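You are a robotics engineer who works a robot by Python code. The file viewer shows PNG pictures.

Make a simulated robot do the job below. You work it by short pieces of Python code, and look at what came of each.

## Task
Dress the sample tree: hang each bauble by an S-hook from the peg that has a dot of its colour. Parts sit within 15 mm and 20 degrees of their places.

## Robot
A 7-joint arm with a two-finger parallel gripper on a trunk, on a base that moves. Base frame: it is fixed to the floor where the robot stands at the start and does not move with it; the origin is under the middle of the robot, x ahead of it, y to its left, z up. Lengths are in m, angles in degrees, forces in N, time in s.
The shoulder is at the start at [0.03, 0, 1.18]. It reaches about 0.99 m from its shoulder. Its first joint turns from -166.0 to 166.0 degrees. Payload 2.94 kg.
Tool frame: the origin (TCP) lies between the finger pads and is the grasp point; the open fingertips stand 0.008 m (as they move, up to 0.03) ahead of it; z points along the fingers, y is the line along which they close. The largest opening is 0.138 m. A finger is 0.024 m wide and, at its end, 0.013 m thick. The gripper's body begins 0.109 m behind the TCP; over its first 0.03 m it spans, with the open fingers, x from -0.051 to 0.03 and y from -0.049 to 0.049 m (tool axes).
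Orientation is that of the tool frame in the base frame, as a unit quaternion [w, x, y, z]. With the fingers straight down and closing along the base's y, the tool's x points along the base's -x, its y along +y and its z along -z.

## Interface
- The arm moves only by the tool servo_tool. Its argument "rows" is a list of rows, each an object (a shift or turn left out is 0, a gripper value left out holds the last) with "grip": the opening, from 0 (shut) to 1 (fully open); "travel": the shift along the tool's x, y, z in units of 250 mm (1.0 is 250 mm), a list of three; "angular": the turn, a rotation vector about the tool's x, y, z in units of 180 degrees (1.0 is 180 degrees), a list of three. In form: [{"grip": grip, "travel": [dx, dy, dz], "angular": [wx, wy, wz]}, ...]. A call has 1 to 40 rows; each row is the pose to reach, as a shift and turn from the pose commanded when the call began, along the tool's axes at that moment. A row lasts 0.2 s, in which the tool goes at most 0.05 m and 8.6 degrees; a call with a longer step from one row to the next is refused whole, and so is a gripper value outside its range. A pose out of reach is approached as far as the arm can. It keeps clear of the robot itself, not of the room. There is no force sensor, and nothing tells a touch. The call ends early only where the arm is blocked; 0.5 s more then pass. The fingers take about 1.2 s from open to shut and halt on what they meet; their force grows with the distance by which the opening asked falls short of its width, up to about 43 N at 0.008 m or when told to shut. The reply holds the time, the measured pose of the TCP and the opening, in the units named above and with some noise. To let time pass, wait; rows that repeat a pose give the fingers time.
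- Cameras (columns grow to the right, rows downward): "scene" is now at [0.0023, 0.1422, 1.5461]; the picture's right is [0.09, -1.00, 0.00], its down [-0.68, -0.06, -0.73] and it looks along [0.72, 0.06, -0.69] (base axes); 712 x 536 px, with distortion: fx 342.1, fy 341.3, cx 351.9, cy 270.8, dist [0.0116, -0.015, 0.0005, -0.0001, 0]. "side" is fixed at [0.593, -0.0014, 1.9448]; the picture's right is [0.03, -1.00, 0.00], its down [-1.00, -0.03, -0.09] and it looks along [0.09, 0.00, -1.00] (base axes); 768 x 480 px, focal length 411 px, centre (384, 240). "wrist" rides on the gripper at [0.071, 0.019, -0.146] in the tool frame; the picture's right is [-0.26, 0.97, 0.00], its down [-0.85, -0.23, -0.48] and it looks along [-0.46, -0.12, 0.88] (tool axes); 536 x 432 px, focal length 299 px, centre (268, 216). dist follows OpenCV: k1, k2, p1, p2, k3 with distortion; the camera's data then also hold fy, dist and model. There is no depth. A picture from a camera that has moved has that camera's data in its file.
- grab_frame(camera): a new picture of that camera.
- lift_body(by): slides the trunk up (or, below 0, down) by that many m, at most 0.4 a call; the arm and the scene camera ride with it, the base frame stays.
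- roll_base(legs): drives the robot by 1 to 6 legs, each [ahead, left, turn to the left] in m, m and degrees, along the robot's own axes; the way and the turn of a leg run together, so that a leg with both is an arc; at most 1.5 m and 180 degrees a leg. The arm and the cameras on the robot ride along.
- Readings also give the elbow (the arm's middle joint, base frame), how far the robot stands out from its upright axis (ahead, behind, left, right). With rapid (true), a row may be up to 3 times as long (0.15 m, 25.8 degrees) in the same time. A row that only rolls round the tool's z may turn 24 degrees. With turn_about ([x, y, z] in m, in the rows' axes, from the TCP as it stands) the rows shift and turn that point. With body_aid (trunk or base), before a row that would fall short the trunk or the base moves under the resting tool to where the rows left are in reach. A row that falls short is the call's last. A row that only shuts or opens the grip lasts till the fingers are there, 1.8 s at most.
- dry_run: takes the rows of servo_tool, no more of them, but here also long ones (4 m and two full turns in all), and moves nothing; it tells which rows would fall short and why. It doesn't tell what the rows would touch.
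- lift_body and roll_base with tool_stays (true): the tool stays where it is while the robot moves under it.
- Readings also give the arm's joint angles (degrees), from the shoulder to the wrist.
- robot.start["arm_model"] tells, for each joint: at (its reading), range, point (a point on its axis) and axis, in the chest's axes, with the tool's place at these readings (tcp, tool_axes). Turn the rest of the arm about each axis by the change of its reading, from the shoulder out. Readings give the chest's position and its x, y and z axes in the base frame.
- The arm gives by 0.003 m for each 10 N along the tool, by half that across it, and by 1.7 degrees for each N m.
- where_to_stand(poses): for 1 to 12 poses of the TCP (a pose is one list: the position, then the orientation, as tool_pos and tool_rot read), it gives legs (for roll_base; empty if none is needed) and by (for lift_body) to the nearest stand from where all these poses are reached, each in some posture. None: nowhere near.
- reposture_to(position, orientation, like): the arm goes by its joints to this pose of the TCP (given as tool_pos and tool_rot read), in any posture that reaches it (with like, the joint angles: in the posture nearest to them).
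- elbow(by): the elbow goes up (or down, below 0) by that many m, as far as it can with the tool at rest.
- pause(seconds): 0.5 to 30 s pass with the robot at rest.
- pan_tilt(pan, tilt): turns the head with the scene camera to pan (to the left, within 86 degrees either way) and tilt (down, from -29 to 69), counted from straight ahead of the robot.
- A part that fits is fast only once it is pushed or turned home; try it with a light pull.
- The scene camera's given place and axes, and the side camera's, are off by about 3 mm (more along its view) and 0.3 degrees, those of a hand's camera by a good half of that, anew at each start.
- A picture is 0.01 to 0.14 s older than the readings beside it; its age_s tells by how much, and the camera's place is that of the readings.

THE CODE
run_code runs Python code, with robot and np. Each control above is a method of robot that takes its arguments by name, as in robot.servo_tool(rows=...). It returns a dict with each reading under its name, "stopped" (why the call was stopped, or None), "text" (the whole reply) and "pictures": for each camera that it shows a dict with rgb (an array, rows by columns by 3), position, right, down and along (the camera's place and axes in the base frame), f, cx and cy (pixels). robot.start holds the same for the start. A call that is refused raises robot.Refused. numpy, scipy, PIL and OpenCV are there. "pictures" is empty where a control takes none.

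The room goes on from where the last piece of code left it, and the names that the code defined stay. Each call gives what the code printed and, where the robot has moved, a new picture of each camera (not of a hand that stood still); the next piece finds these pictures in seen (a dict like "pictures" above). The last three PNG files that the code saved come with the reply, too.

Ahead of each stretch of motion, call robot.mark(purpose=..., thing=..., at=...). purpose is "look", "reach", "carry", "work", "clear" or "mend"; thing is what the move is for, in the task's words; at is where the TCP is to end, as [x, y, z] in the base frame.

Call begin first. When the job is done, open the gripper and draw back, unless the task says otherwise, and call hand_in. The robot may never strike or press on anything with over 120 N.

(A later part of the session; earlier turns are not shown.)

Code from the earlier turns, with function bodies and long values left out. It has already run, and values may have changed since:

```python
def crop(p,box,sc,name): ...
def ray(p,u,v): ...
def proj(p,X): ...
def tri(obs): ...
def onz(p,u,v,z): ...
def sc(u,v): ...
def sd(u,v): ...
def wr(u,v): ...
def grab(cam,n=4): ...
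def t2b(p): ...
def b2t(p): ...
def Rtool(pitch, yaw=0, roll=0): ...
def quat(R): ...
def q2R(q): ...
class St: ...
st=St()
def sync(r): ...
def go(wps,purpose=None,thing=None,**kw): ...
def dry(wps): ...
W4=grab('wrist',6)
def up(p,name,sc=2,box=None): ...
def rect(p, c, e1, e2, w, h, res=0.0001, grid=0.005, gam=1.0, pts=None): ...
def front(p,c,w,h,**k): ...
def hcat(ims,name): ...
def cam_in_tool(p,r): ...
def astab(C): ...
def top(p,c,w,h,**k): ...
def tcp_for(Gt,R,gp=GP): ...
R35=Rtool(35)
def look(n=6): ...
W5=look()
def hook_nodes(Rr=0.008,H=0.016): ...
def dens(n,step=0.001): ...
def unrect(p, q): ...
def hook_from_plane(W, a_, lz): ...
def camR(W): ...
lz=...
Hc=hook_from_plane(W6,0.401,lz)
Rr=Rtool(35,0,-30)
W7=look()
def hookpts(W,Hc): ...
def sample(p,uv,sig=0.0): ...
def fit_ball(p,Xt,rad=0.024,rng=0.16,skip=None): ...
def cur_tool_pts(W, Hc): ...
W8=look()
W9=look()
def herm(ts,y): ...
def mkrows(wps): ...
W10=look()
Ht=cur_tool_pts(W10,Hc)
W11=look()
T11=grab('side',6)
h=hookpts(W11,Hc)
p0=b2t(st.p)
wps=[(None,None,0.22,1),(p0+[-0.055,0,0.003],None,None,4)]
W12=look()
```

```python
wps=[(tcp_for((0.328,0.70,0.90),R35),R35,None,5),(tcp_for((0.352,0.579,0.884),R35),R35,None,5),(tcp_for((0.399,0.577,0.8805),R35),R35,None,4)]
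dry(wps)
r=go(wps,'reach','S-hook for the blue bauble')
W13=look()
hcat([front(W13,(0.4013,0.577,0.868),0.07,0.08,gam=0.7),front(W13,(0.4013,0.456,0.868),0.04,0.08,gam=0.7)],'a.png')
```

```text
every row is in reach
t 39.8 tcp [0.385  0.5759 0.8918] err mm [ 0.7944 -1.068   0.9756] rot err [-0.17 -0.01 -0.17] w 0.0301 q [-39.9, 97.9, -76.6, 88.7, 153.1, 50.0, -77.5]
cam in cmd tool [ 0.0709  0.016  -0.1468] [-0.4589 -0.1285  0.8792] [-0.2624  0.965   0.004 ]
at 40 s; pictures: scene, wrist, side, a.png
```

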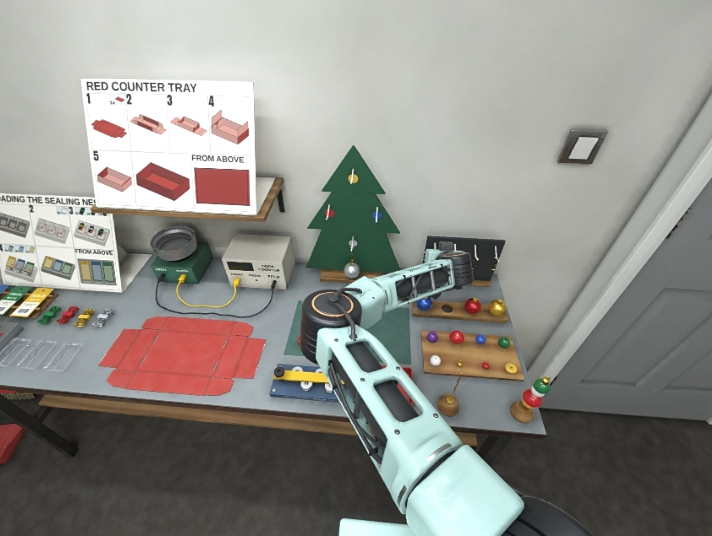

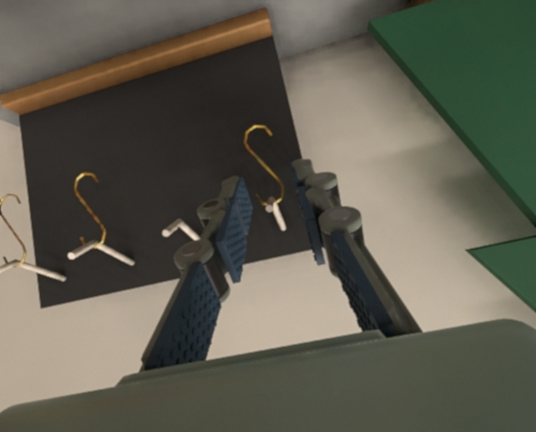

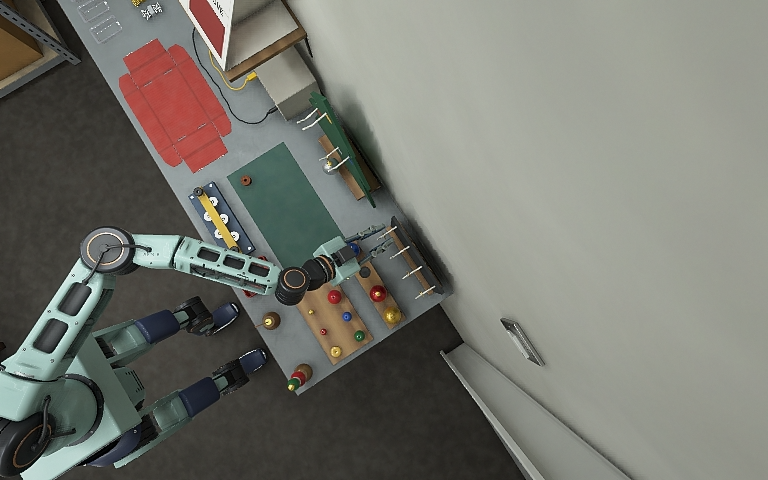

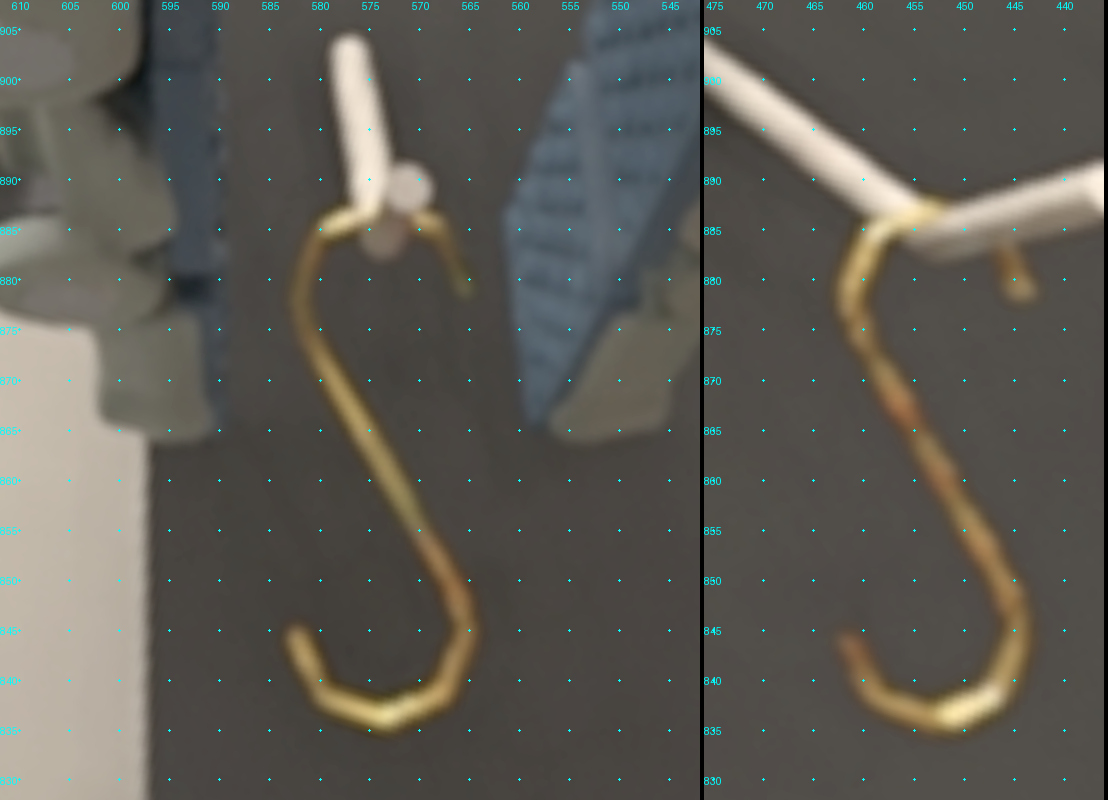

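```python
p0=b2t(st.p)
r=go([(p0+[0,-0.0004,0],None,0.18,1),(None,None,0.15,1),(None,None,0.105,1)],'reach','S-hook for the blue bauble')
W14=look()
h=hookpts(W14,Hc);print(h[[0,1,2,9]])
hcat([front(W14,(0.401,0.575,0.865),0.05,0.07,res=0.00008,gam=0.7,pts=h)],'a.png')
```

```text
t 41.0 tcp [0.3844 0.5759 0.8919] err mm [ 0.1557 -0.7122  1.0756] rot err [-0.17 -0.01 -0.17] w 0.0185 q [-39.9, 97.9, -76.6, 88.9, 153.2, 50.1, -77.6]
cam in cmd tool [ 0.0713  0.0163 -0.1474] [-0.4596 -0.1283  0.8788] [-0.262   0.965   0.0037]
[[0.4002 0.5816 0.8451]
 [0.4002 0.5789 0.8395]
 [0.4002 0.5728 0.8374]
 [0.4001 0.5742 0.8878]]
at 41 s; pictures: scene, wrist, side, a.png
```

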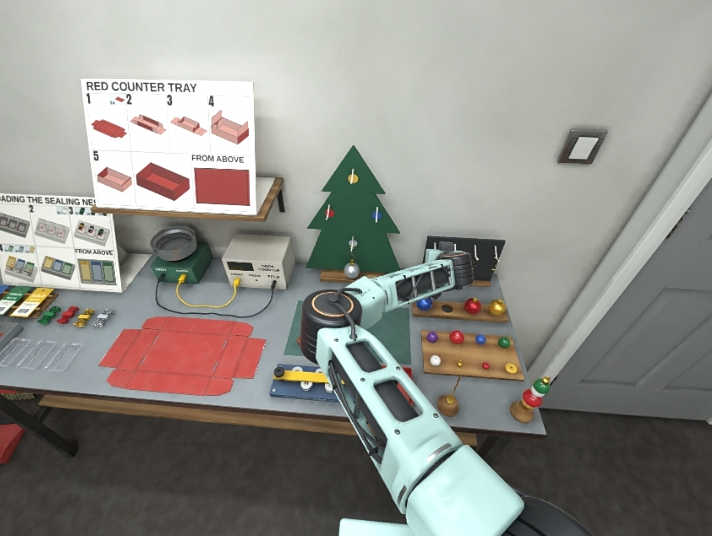

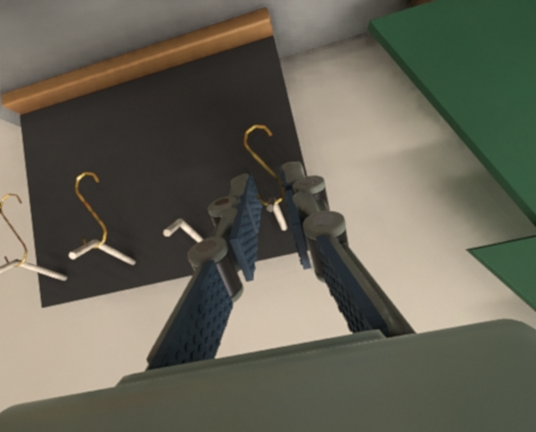

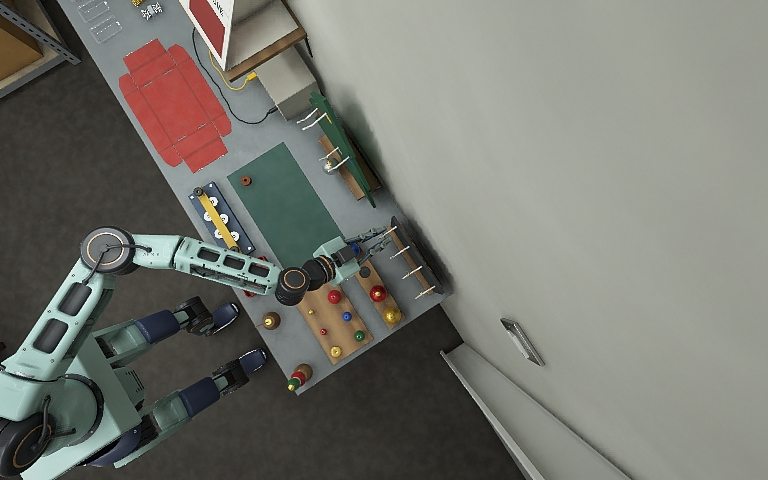

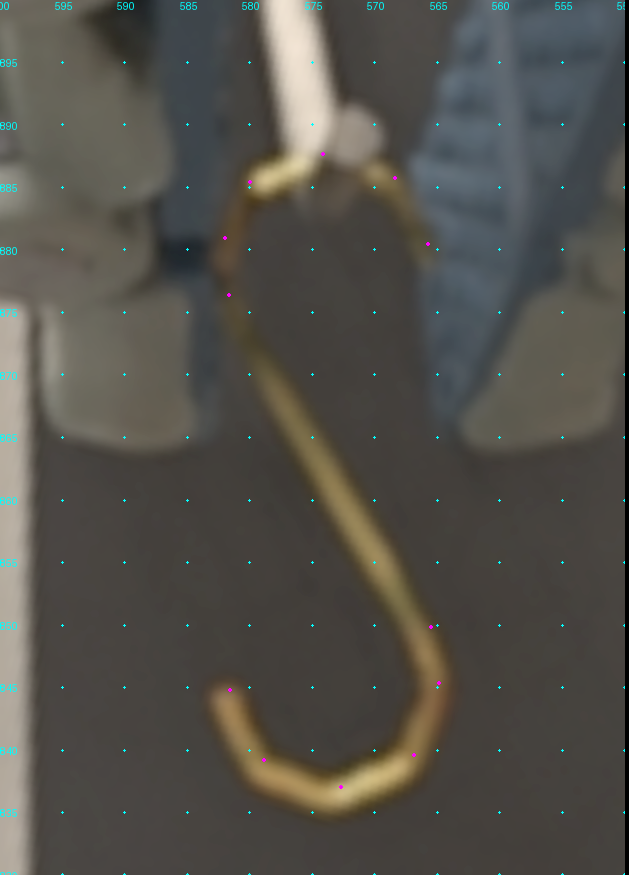

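```python
lz0=np.array(lz,float)
Hc=hook_from_plane(W14,0.401,lz0+[59.0,0.1])
Ht=cur_tool_pts(W14,Hc);p0=b2t(st.p)
E=np.array([0.3045,0.5995,0.8095])
pre=tcp_for(E+[0,-0.009,0.002],Rr,Ht[0])
wps=[(p0+[0,0,0.009],None,None,2),(p0+[-0.035,0,0.011],None,None,3),(pre+[0.012,-0.003,0.024],Rtool(35,0,-22),None,5),(pre,Rr,None,4)]
dry(wps)
r=go(wps,'carry','S-hook to the blue bauble\'s eye')
W15=look();T15=grab('side',6)
h=hookpts(W15,Hc);print(h[[0,2,9]])
hcat([front(W15,(0.3045,0.595,0.825),0.06,0.07,res=0.00008,gam=0.8,pts=h),top(T15,(0.30,0.60,h[9][2]),0.07,0.08,res=0.000125,grid=0.01)],'a.png')
```

```text
every row is in reach
t 44.1 tcp [0.286  0.607  0.8537] err mm [-1.7138 -2.1601 -0.9645] rot err [-0.12 -0.27 -0.23] w 0.0185 q [-65.5, 111.8, -75.4, 104.7, 157.7, 31.3, -85.8]
cam in cmd tool [ 0.0715  0.0174 -0.145 ] [-0.461  -0.1313  0.8777] [-0.264   0.9645  0.0056]
[[0.3064 0.5904 0.8103]
 [0.3064 0.579  0.808 ]
 [0.3063 0.6053 0.851 ]]
at 44 s; pictures: scene, wrist, side, a.png
```

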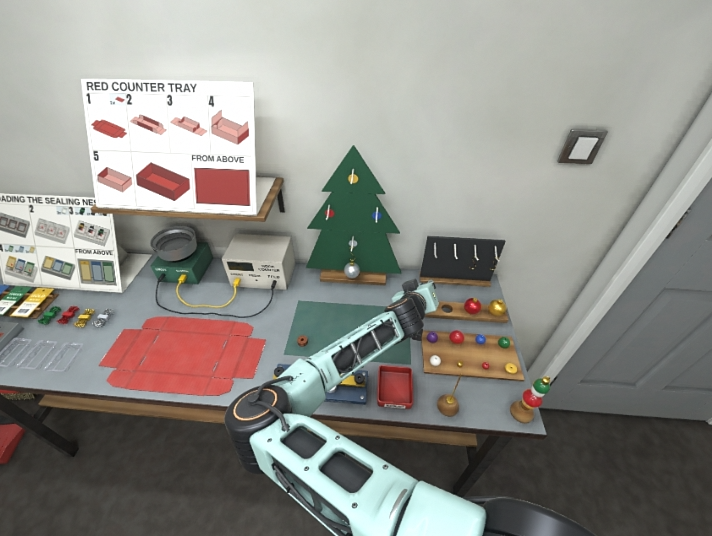

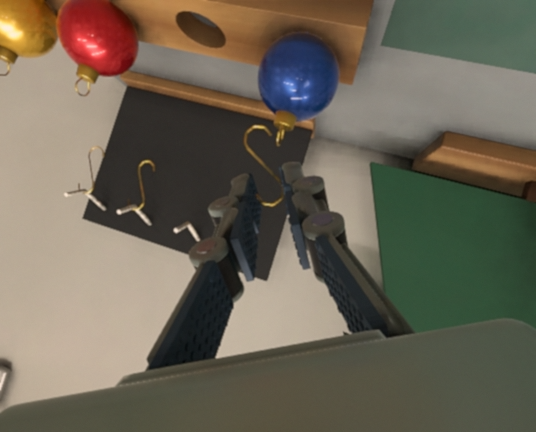

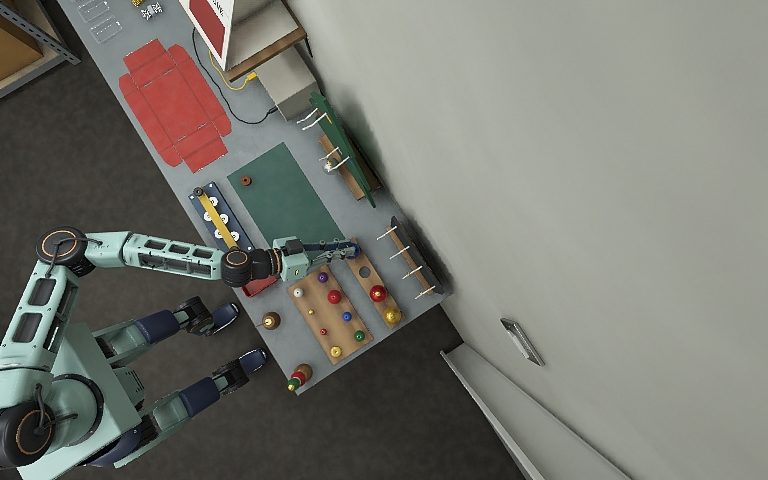

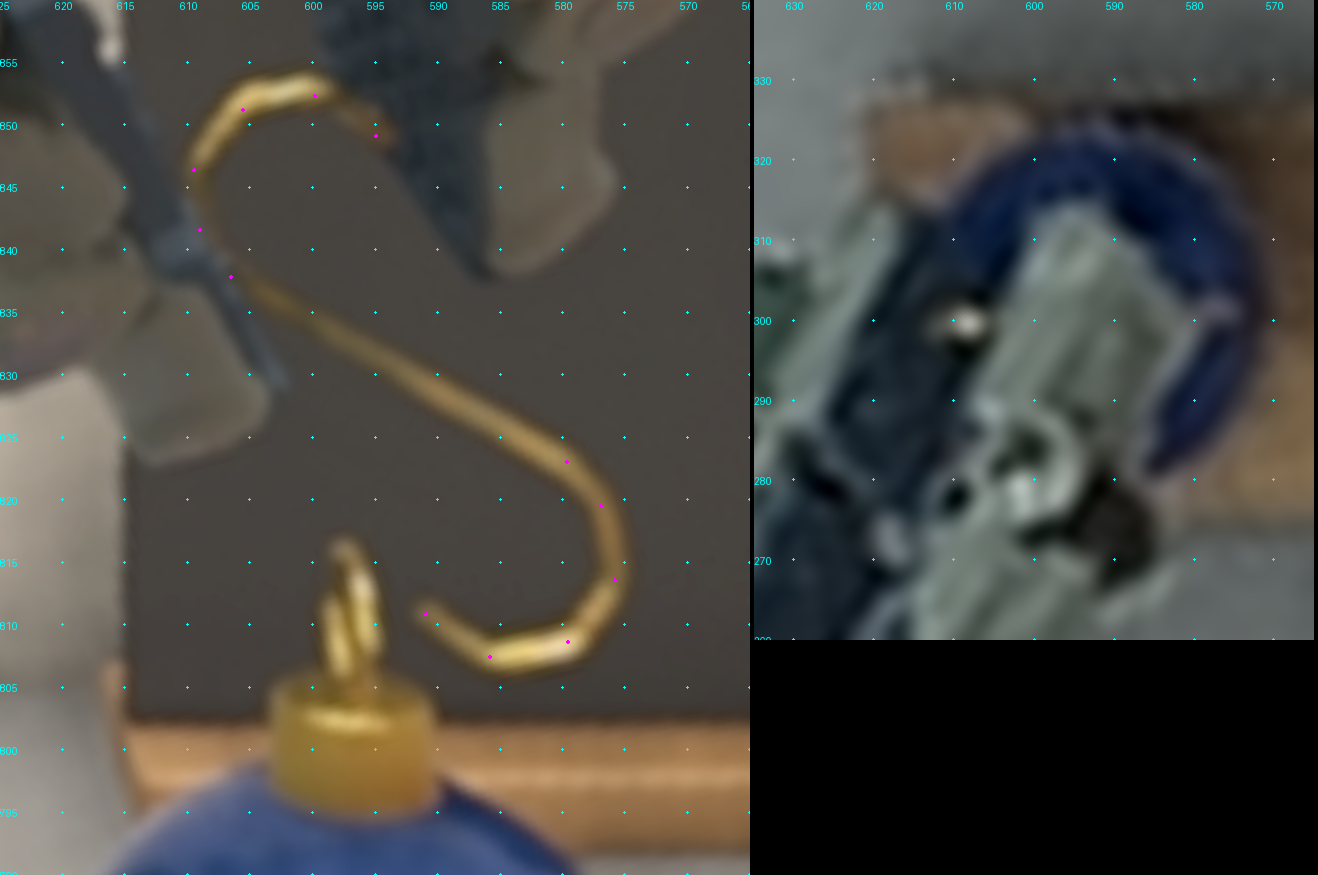

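```python
def thread(W,E,thing):
    Ht=cur_tool_pts(W,Hc);R15=Rtool(35,0,-15)
    wps=[(tcp_for(E+[0,0.001,0.0008],Rr,Ht[0]),Rr,None,4),(tcp_for(E+[0,0.002,-0.0003],Rr,Ht[1]),Rr,None,3),
     (tcp_for(E+[0,0,0.001],R15,Ht[2]),R15,None,3),(tcp_for(E+[0,0,0.005],R35,Ht[2]),R35,None,3),(tcp_for(E+[0,0,0.015],R35,Ht[2]),R35,None,2),(tcp_for(E+[0,0,0.06],R35,Ht[2]),R35,None,4)]
    return go(wps,'work',thing)
E=np.array([0.305,0.5970,0.8101])
r=thread(W15,E,'S-hook through the blue bauble\'s eye, and lift')
W16=look()
h=hookpts(W16,Hc);print(h[[0,1,2,9]])
hcat([front(W16,(h[2][0],0.597,0.865),0.08,0.13,res=0.00015,gam=0.8,pts=h)],'a.png')
```

```text
t 48.2 tcp [0.285  0.5978 0.9253] err mm [-1.3596 -2.0698 -0.3337] rot err [-0.15  0.17 -0.1 ] w 0.0185 q [-53.1, 93.6, -75.6, 112.7, 154.9, 59.1, -82.8]
cam in cmd tool [ 0.0713  0.0176 -0.1462] [-0.4561 -0.129   0.8805] [-0.2618  0.9651  0.0057]
[[0.3038 0.6063 0.8776]
 [0.3038 0.6036 0.872 ]
 [0.3038 0.5975 0.8699]
 [0.304  0.5989 0.9203]]
at 48 s; pictures: scene, wrist, side, a.png
```

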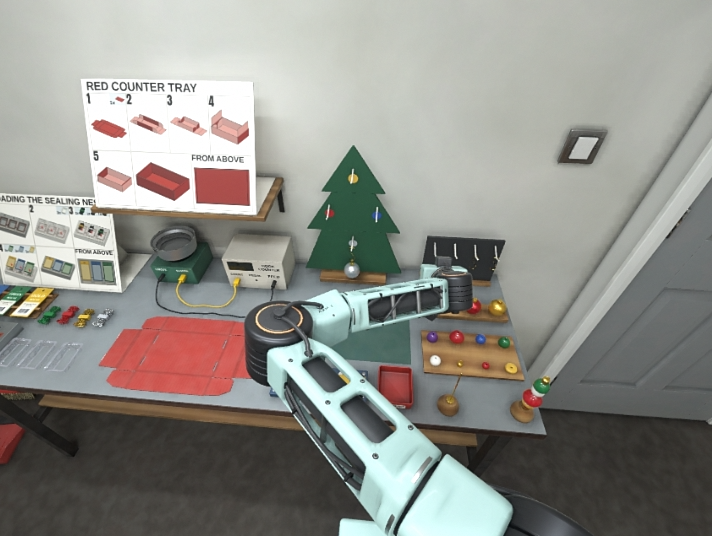

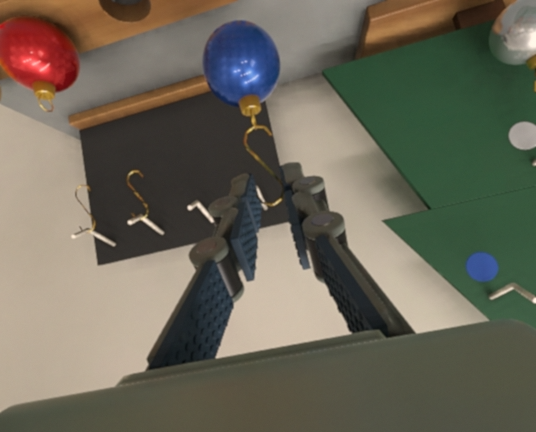

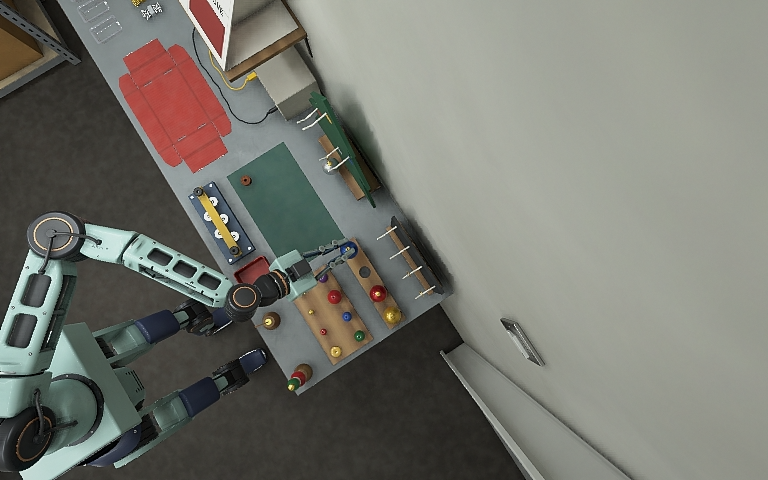

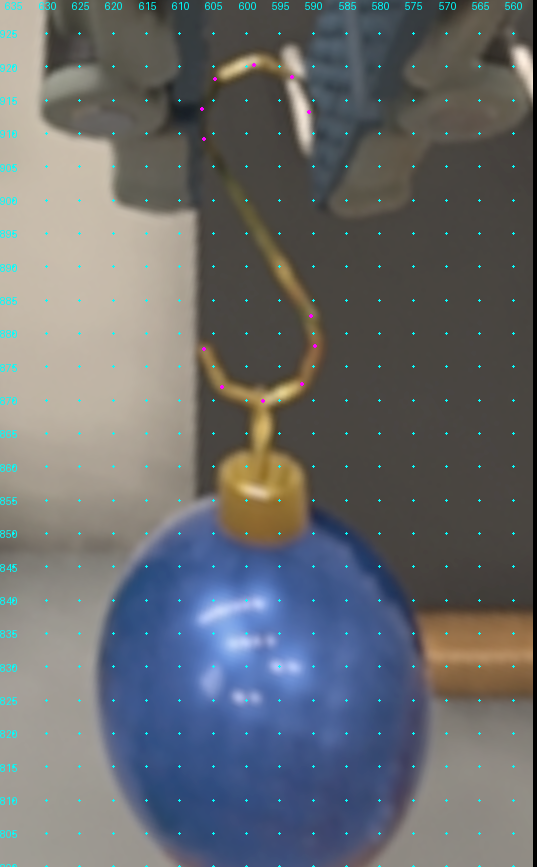

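```python
Ht=cur_tool_pts(W16,Hc)
wps=[(tcp_for((0.315,0.69,0.99),R35,Ht[9]),R35,None,6),(tcp_for((0.345,0.758,1.026),R35,Ht[9]),R35,None,6)]
dry(wps)
r=go(wps,'carry','blue bauble to the blue peg')
W17=look();T17=grab('side',6)
h=hookpts(W17,Hc);print(h[[0,1,2,9]])
hcat([front(W17,(0.385,0.758,1.005),0.06,0.08,gam=0.8,pts=h),top(T17,(0.375,0.76,1.02),0.08,0.11,res=0.000125,grid=0.01)],'a.png')
```

```text
every row is in reach
t 50.9 tcp [0.3265 0.7573 1.0314] err mm [-0.8604 -1.6512  0.0753] rot err [-0.24  0.12 -0.15] w 0.0185 q [-65.5, 77.5, -78.9, 101.9, 127.6, 37.2, -62.4]
cam in cmd tool [ 0.069   0.019  -0.1468] [-0.4568 -0.1304  0.88  ] [-0.2626  0.9648  0.0067]
[[0.3456 0.7667 0.9857]
 [0.3456 0.764  0.9801]
 [0.3456 0.7579 0.978 ]
 [0.3457 0.7592 1.0284]]
at 51 s; pictures: scene, wrist, side, a.png
```

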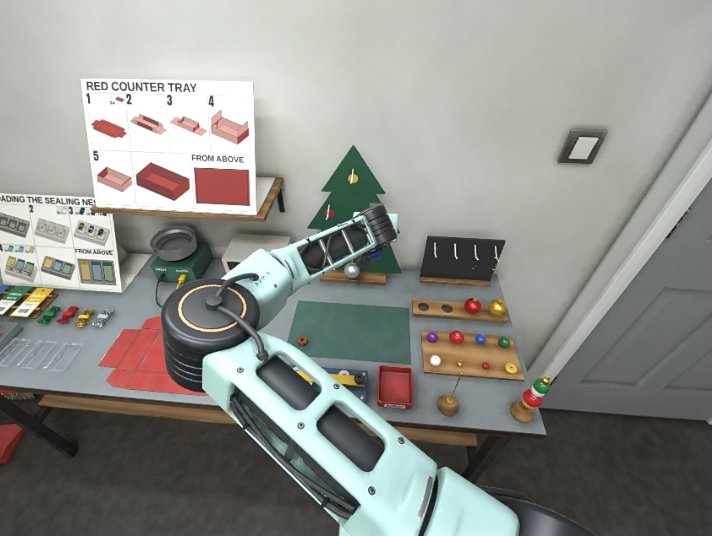

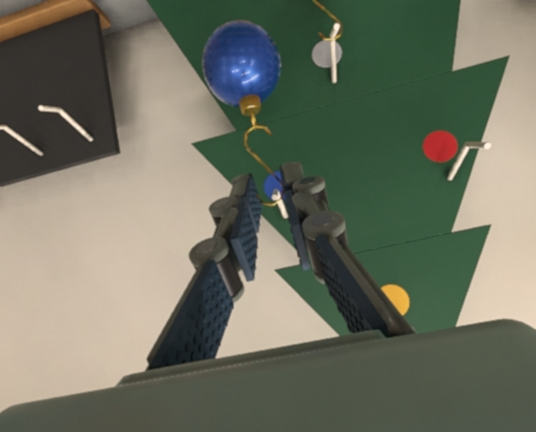

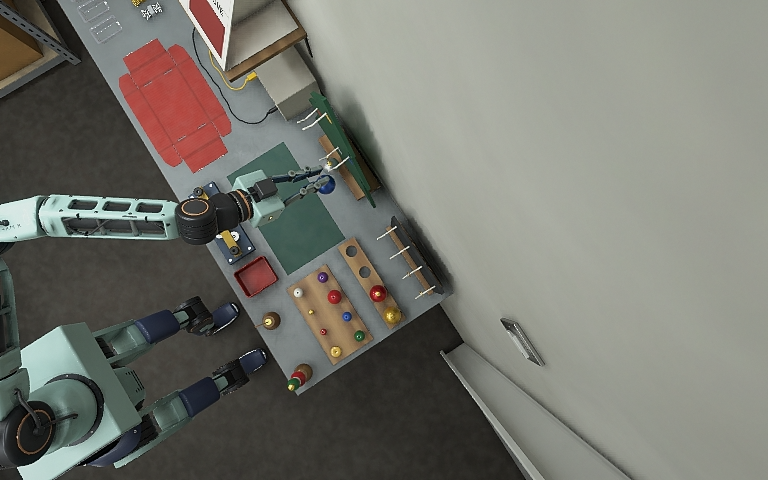

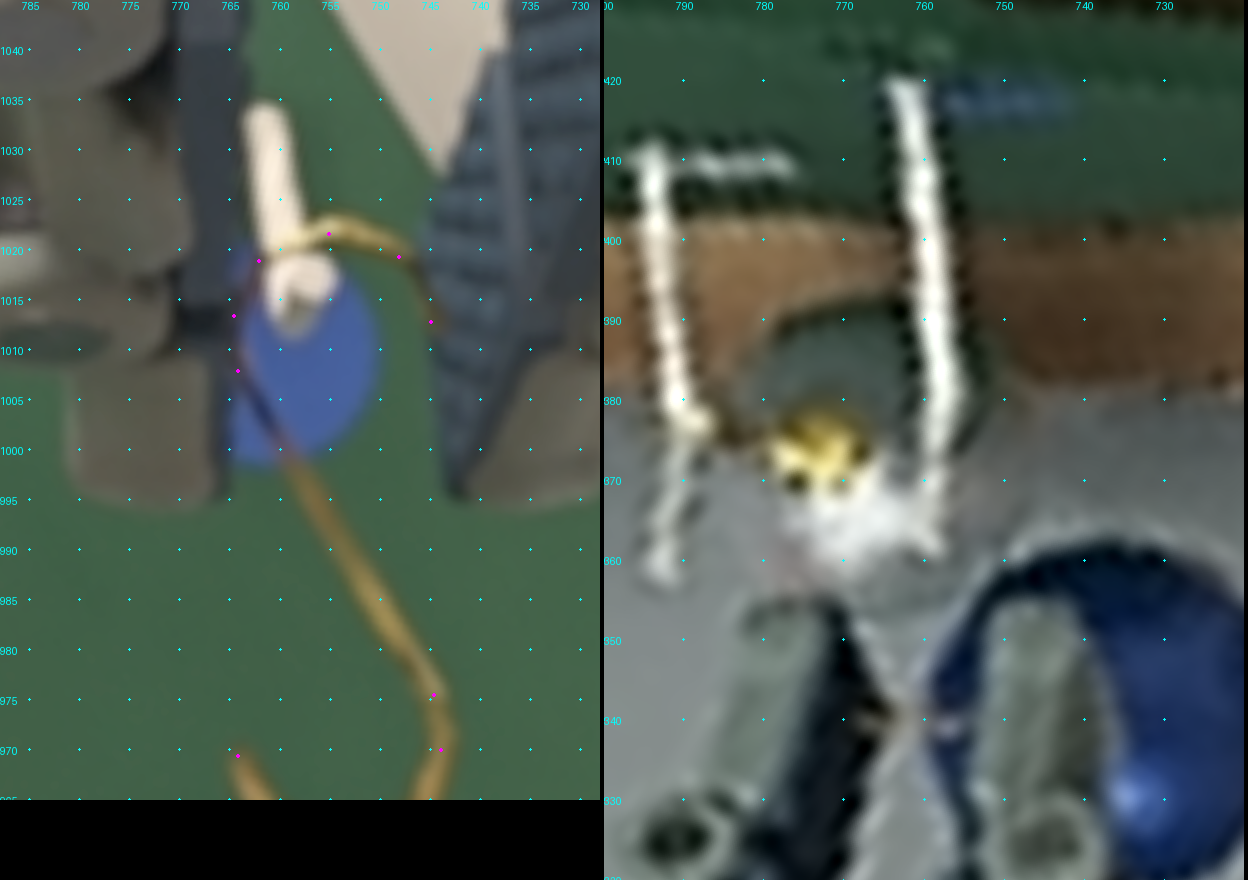

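```python
def hang(W,dip,thing):
    Ht=cur_tool_pts(W,Hc);dip=np.array(dip)
    wps=[(tcp_for(dip+[-0.008,0,0.0135],R35,Ht[9]),R35,None,5),(tcp_for(dip+[0,0,0.0038],R35,Ht[9]),R35,None,4)]
    r=go(wps,'carry',thing)
    W=look();T=grab('side',4)
    h=hookpts(W,Hc);print(h[[0,1,2,9]])
    hcat([front(W,dip+[0,0,-0.012],0.06,0.08,gam=0.8,pts=h),top(T,dip+[-0.01,0,0.003],0.08,0.10,res=0.000125,grid=0.01)],'a.png')
    return W
W18=hang(W17,(0.3847,0.7586,1.0133),'blue bauble onto the blue peg')
```

```text
t 53.1 tcp [0.367  0.7571 1.0192] err mm [ 0.673  -1.2346 -0.8684] rot err [-0.24  0.24 -0.26] w 0.0185 q [-59.8, 79.5, -77.6, 93.2, 125.5, 35.5, -58.7]
cam in cmd tool [ 0.0704  0.0166 -0.1447] [-0.4554 -0.1271  0.8812] [-0.2599  0.9657  0.005 ]
[[0.3854 0.7642 0.9717]
 [0.3854 0.7615 0.9661]
 [0.3854 0.7554 0.964 ]
 [0.3856 0.7568 1.0144]]
at 53 s; pictures: scene, wrist, side, a.png
```

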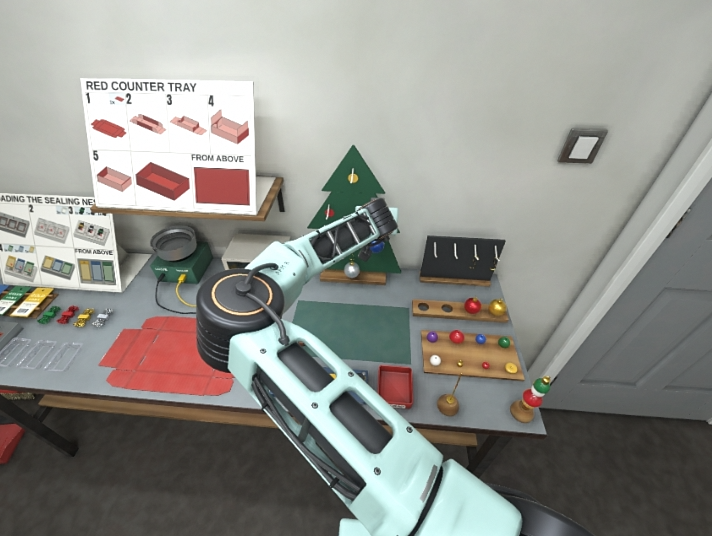

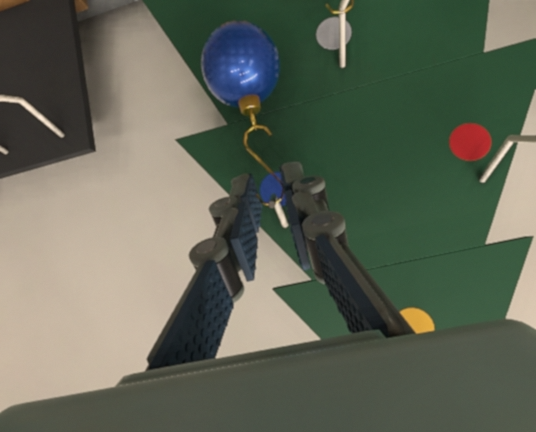

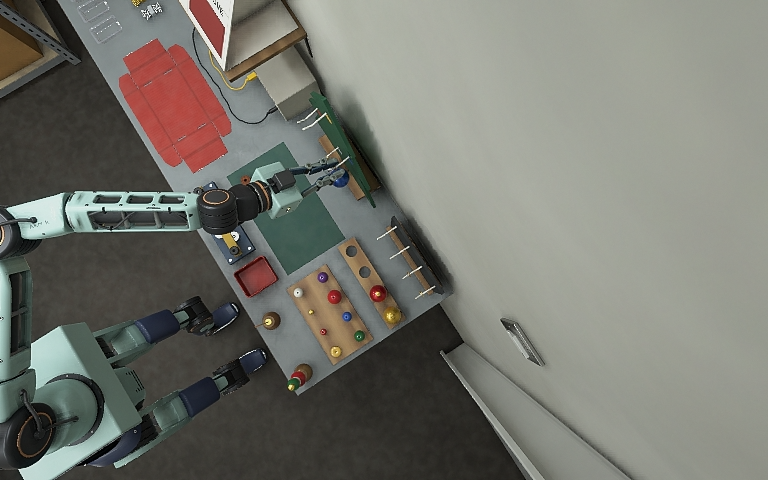

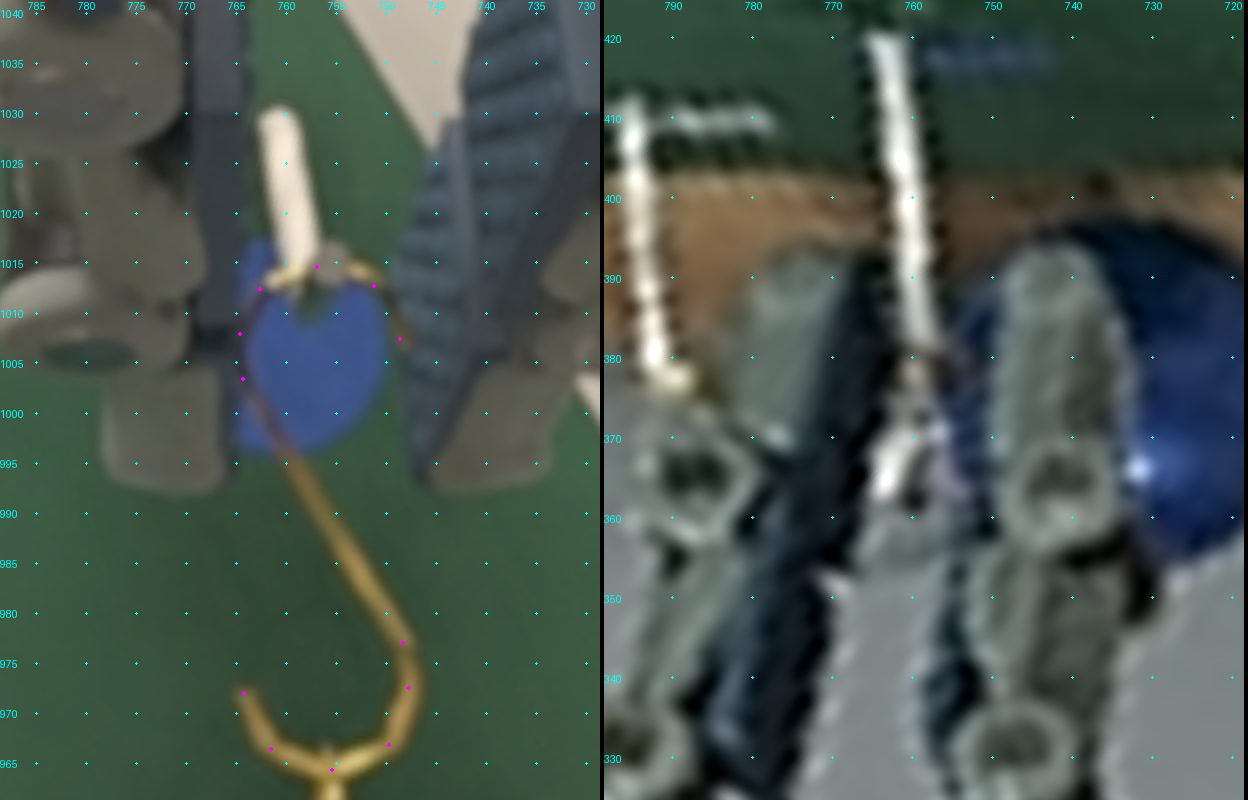

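```python
def release(thing):
    p0=b2t(st.p)
    r=go([(None,None,0.22,1),(p0+[-0.055,0,0.003],None,None,4)],'clear',thing)
    return look(3)
W19=release('blue bauble on its peg')
hcat([front(W19,(0.385,0.758,0.972),0.08,0.13,res=0.00015,gam=0.8)],'b.png')
wps=[(tcp_for((0.326,0.60,0.95),R35),R35,None,6),(tcp_for((0.352,0.459,0.885),R35),R35,None,6),(tcp_for((0.399,0.4562,0.8805),R35),R35,None,4)]
dry(wps)
r=go(wps,'reach','S-hook for the red bauble')
W20=look()
hcat([front(W20,(0.4013,0.456,0.868),0.07,0.08,gam=0.7),front(W20,(0.4013,0.395,0.868),0.04,0.08,gam=0.7)],'a.png')
```

```text
t 54.8 tcp [0.3118 0.7579 1.023 ] err mm [ 0.485  -0.4837 -0.0684] rot err [-0.12 -0.1  -0.15] w 0.0299 q [-67.7, 78.6, -79.3, 105.4, 131.0, 38.6, -64.5]
cam in cmd tool [ 0.0707  0.0173 -0.1455] [-0.4585 -0.1264  0.8797] [-0.2607  0.9654  0.0029]
every row is in reach
t 58.5 tcp [0.3836 0.4549 0.8912] err mm [-0.6451 -1.2692  0.3756] rot err [-0.1   0.08 -0.08] w 0.0299 q [-24.0, 95.6, -73.9, 83.3, 152.4, 56.3, -87.3]
cam in cmd tool [ 0.0707  0.0171 -0.1464] [-0.4593 -0.1277  0.8791] [-0.2612  0.9654  0.0037]
at 58 s; pictures: scene, wrist, side, b.png, a.png
```

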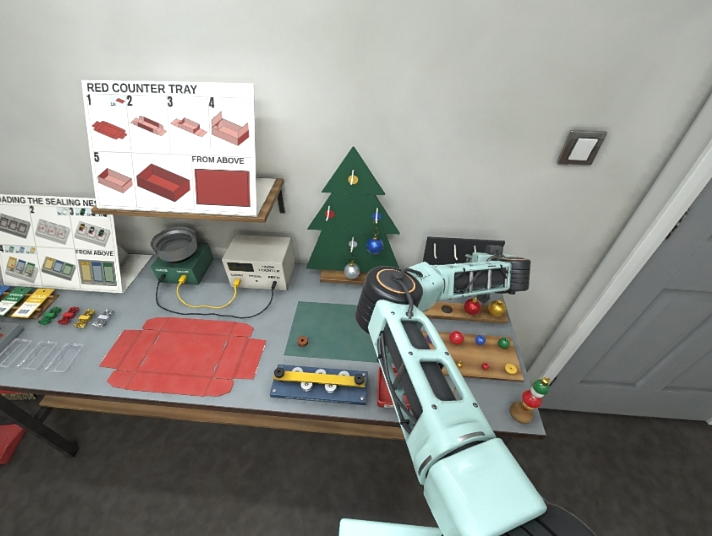

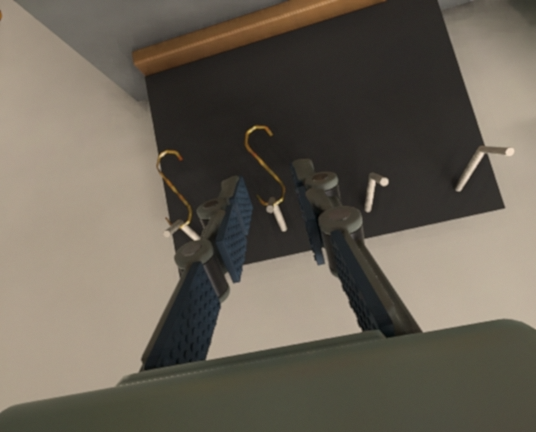

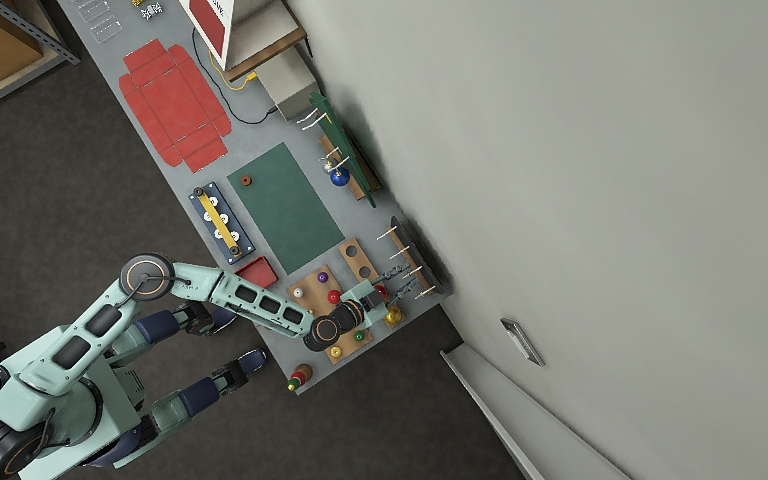

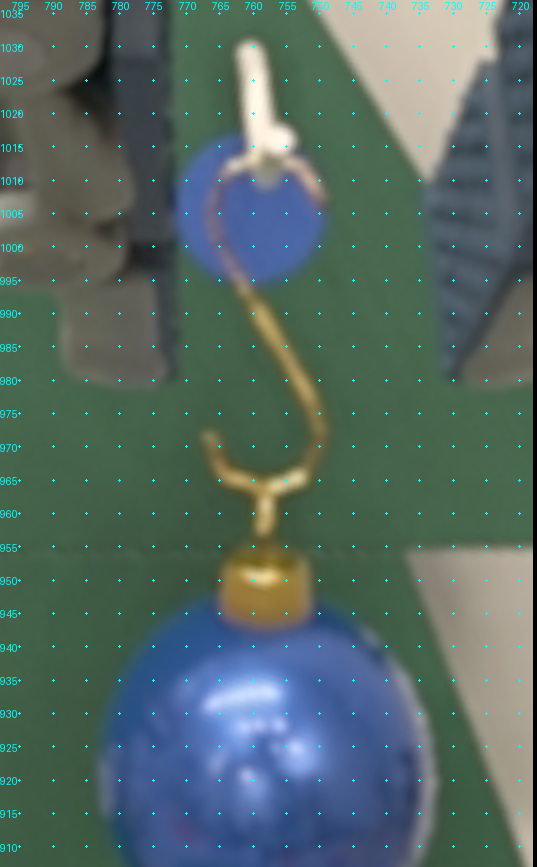

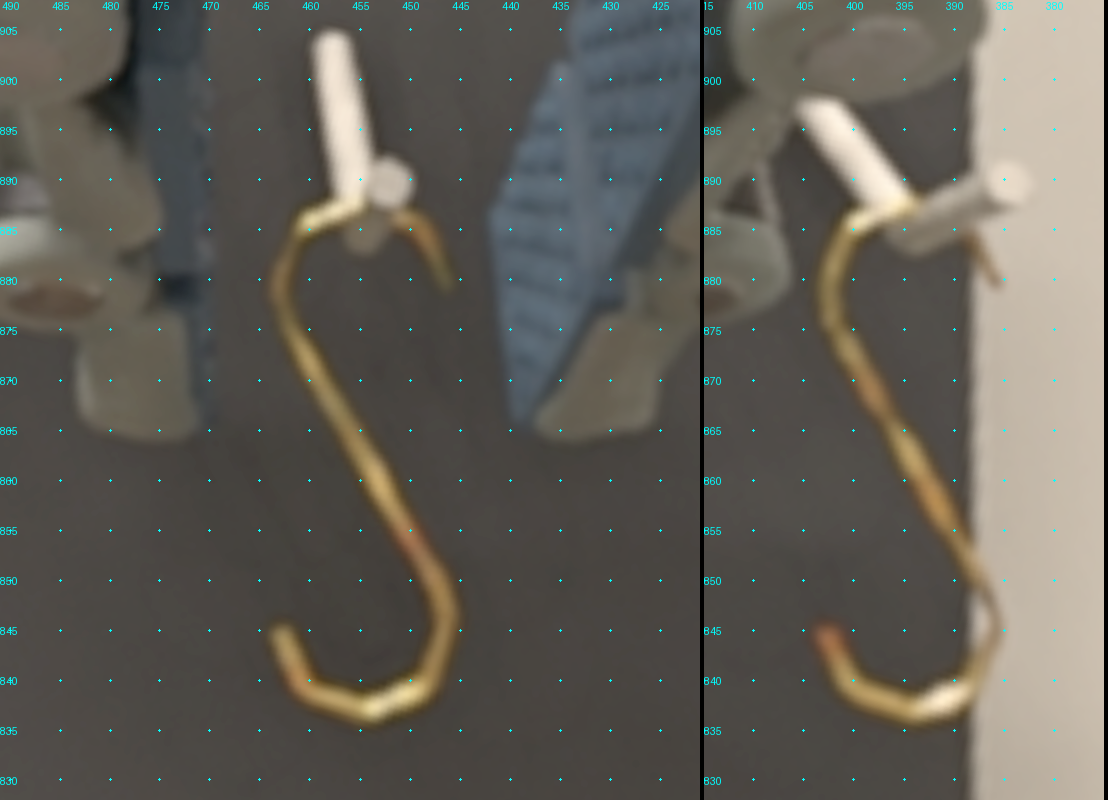

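```python
r=go([(None,None,0.18,1),(None,None,0.15,1),(None,None,0.105,1)],'reach','S-hook for the red bauble')
W21=look()
Hc=hook_from_plane(W21,0.401,lz0+[-60.3,0.7])
h=hookpts(W21,Hc);print(h[[0,1,2,9]])
hcat([front(W21,(0.401,0.455,0.865),0.05,0.07,res=0.00008,gam=0.7,pts=h)],'a.png')
```

```text
t 59.6 tcp [0.3836 0.4552 0.8911] err mm [-0.6135 -1.0479  0.2756] rot err [-0.1   0.08 -0.08] w 0.0186 q [-24.0, 95.6, -73.9, 83.3, 152.4, 56.3, -87.4]
cam in cmd tool [ 0.0709  0.0172 -0.1463] [-0.4594 -0.1275  0.8791] [-0.2612  0.9654  0.0036]
[[0.401  0.4627 0.8447]
 [0.401  0.46   0.8391]
 [0.401  0.4539 0.837 ]
 [0.401  0.4552 0.8874]]
at 60 s; pictures: scene, wrist, side, a.png
```

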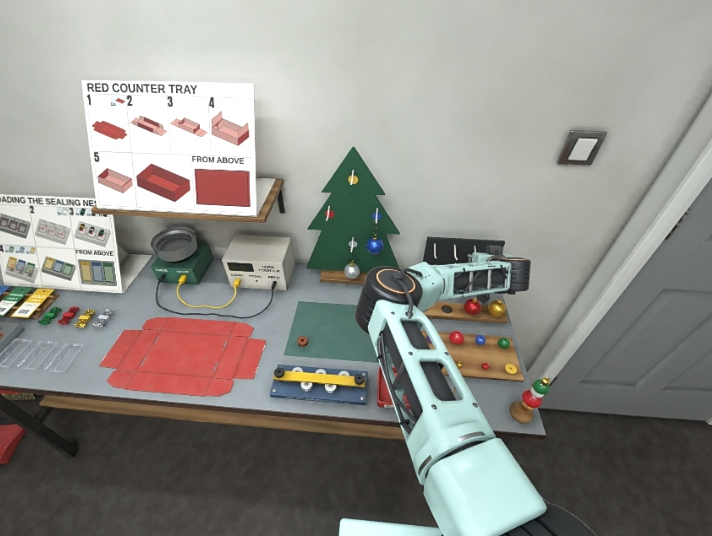

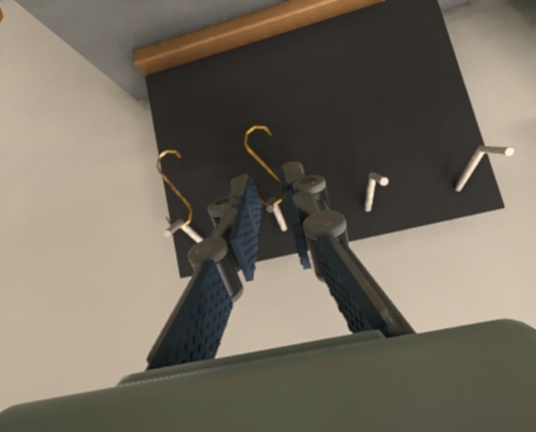

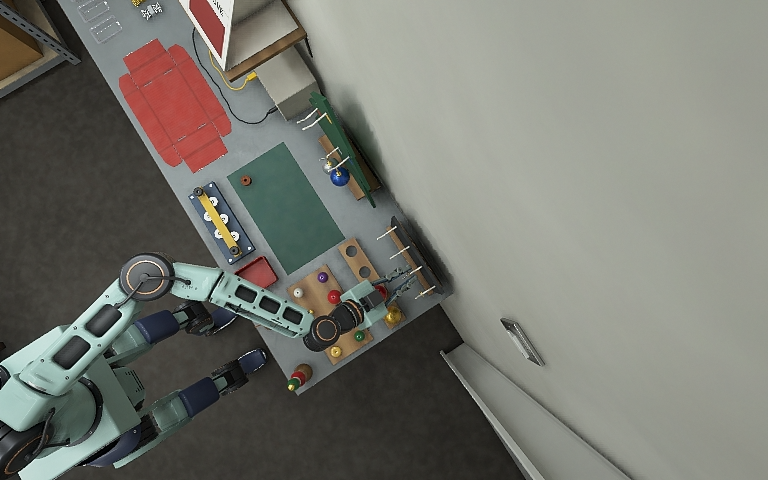

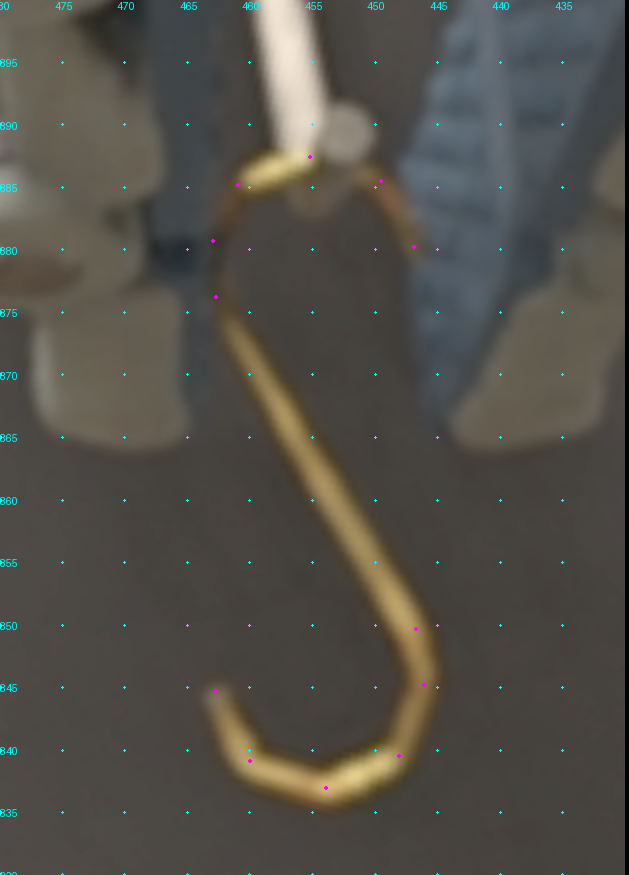

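```python
def to_eye(W,E,thing):
    Ht=cur_tool_pts(W,Hc);p0=b2t(st.p)
    pre=tcp_for(E+[-0.001,-0.010,0.002],Rr,Ht[0])
    wps=[(p0+[0,0,0.009],None,None,2),(p0+[-0.035,0,0.011],None,None,3),(pre+[0.012,-0.003,0.024],Rtool(35,0,-22),None,5),(pre,Rr,None,4)]
    t=robot.dry_run(rows=mkrows(wps)[0])['text'];print(t)
    assert t.startswith('every row')
    r=go(wps,'carry',thing);print('elbow',b2t(r['elbow']))
    W=look();T=grab('side',6)
    h=hookpts(W,Hc);print(h[[0,2,9]])
    hcat([front(W,(E[0],E[1]-0.004,0.825),0.06,0.07,res=0.00008,gam=0.8,pts=h),top(T,(0.30,E[1],h[9][2]),0.07,0.08,res=0.000125,grid=0.01)],'a.png')
    return W,T
E=np.array([0.3045,0.4545,0.8098])
W22,T22=to_eye(W21,E,'S-hook to the red bauble\'s eye')
```

```text
would fall short: row 12, 13, 14 (row 12: joint 2, 5 at its end (1 is at the shoulder); short by 0.011 m and 3.0 degrees; another posture of the arm reaches the last pose; with body_aid the robot looks for a place from which the rows are in reach)
Traceback (most recent call last):
  File "code34", line 14, in <module>
    W22,T22=to_eye(W21,E,'S-hook to the red bauble\'s eye')
            ~~~~~~^^^^^^^^^^^^^^^^^^^^^^^^^^^^^^^^^^^^^^^^^
  File "code34", line 7, in to_eye
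    assert t.startswith('every row')
           ~~~~~~~~~~~~^^^^^^^^^^^^^
AssertionError
at 60 s; pictures: scene, wrist, side
```

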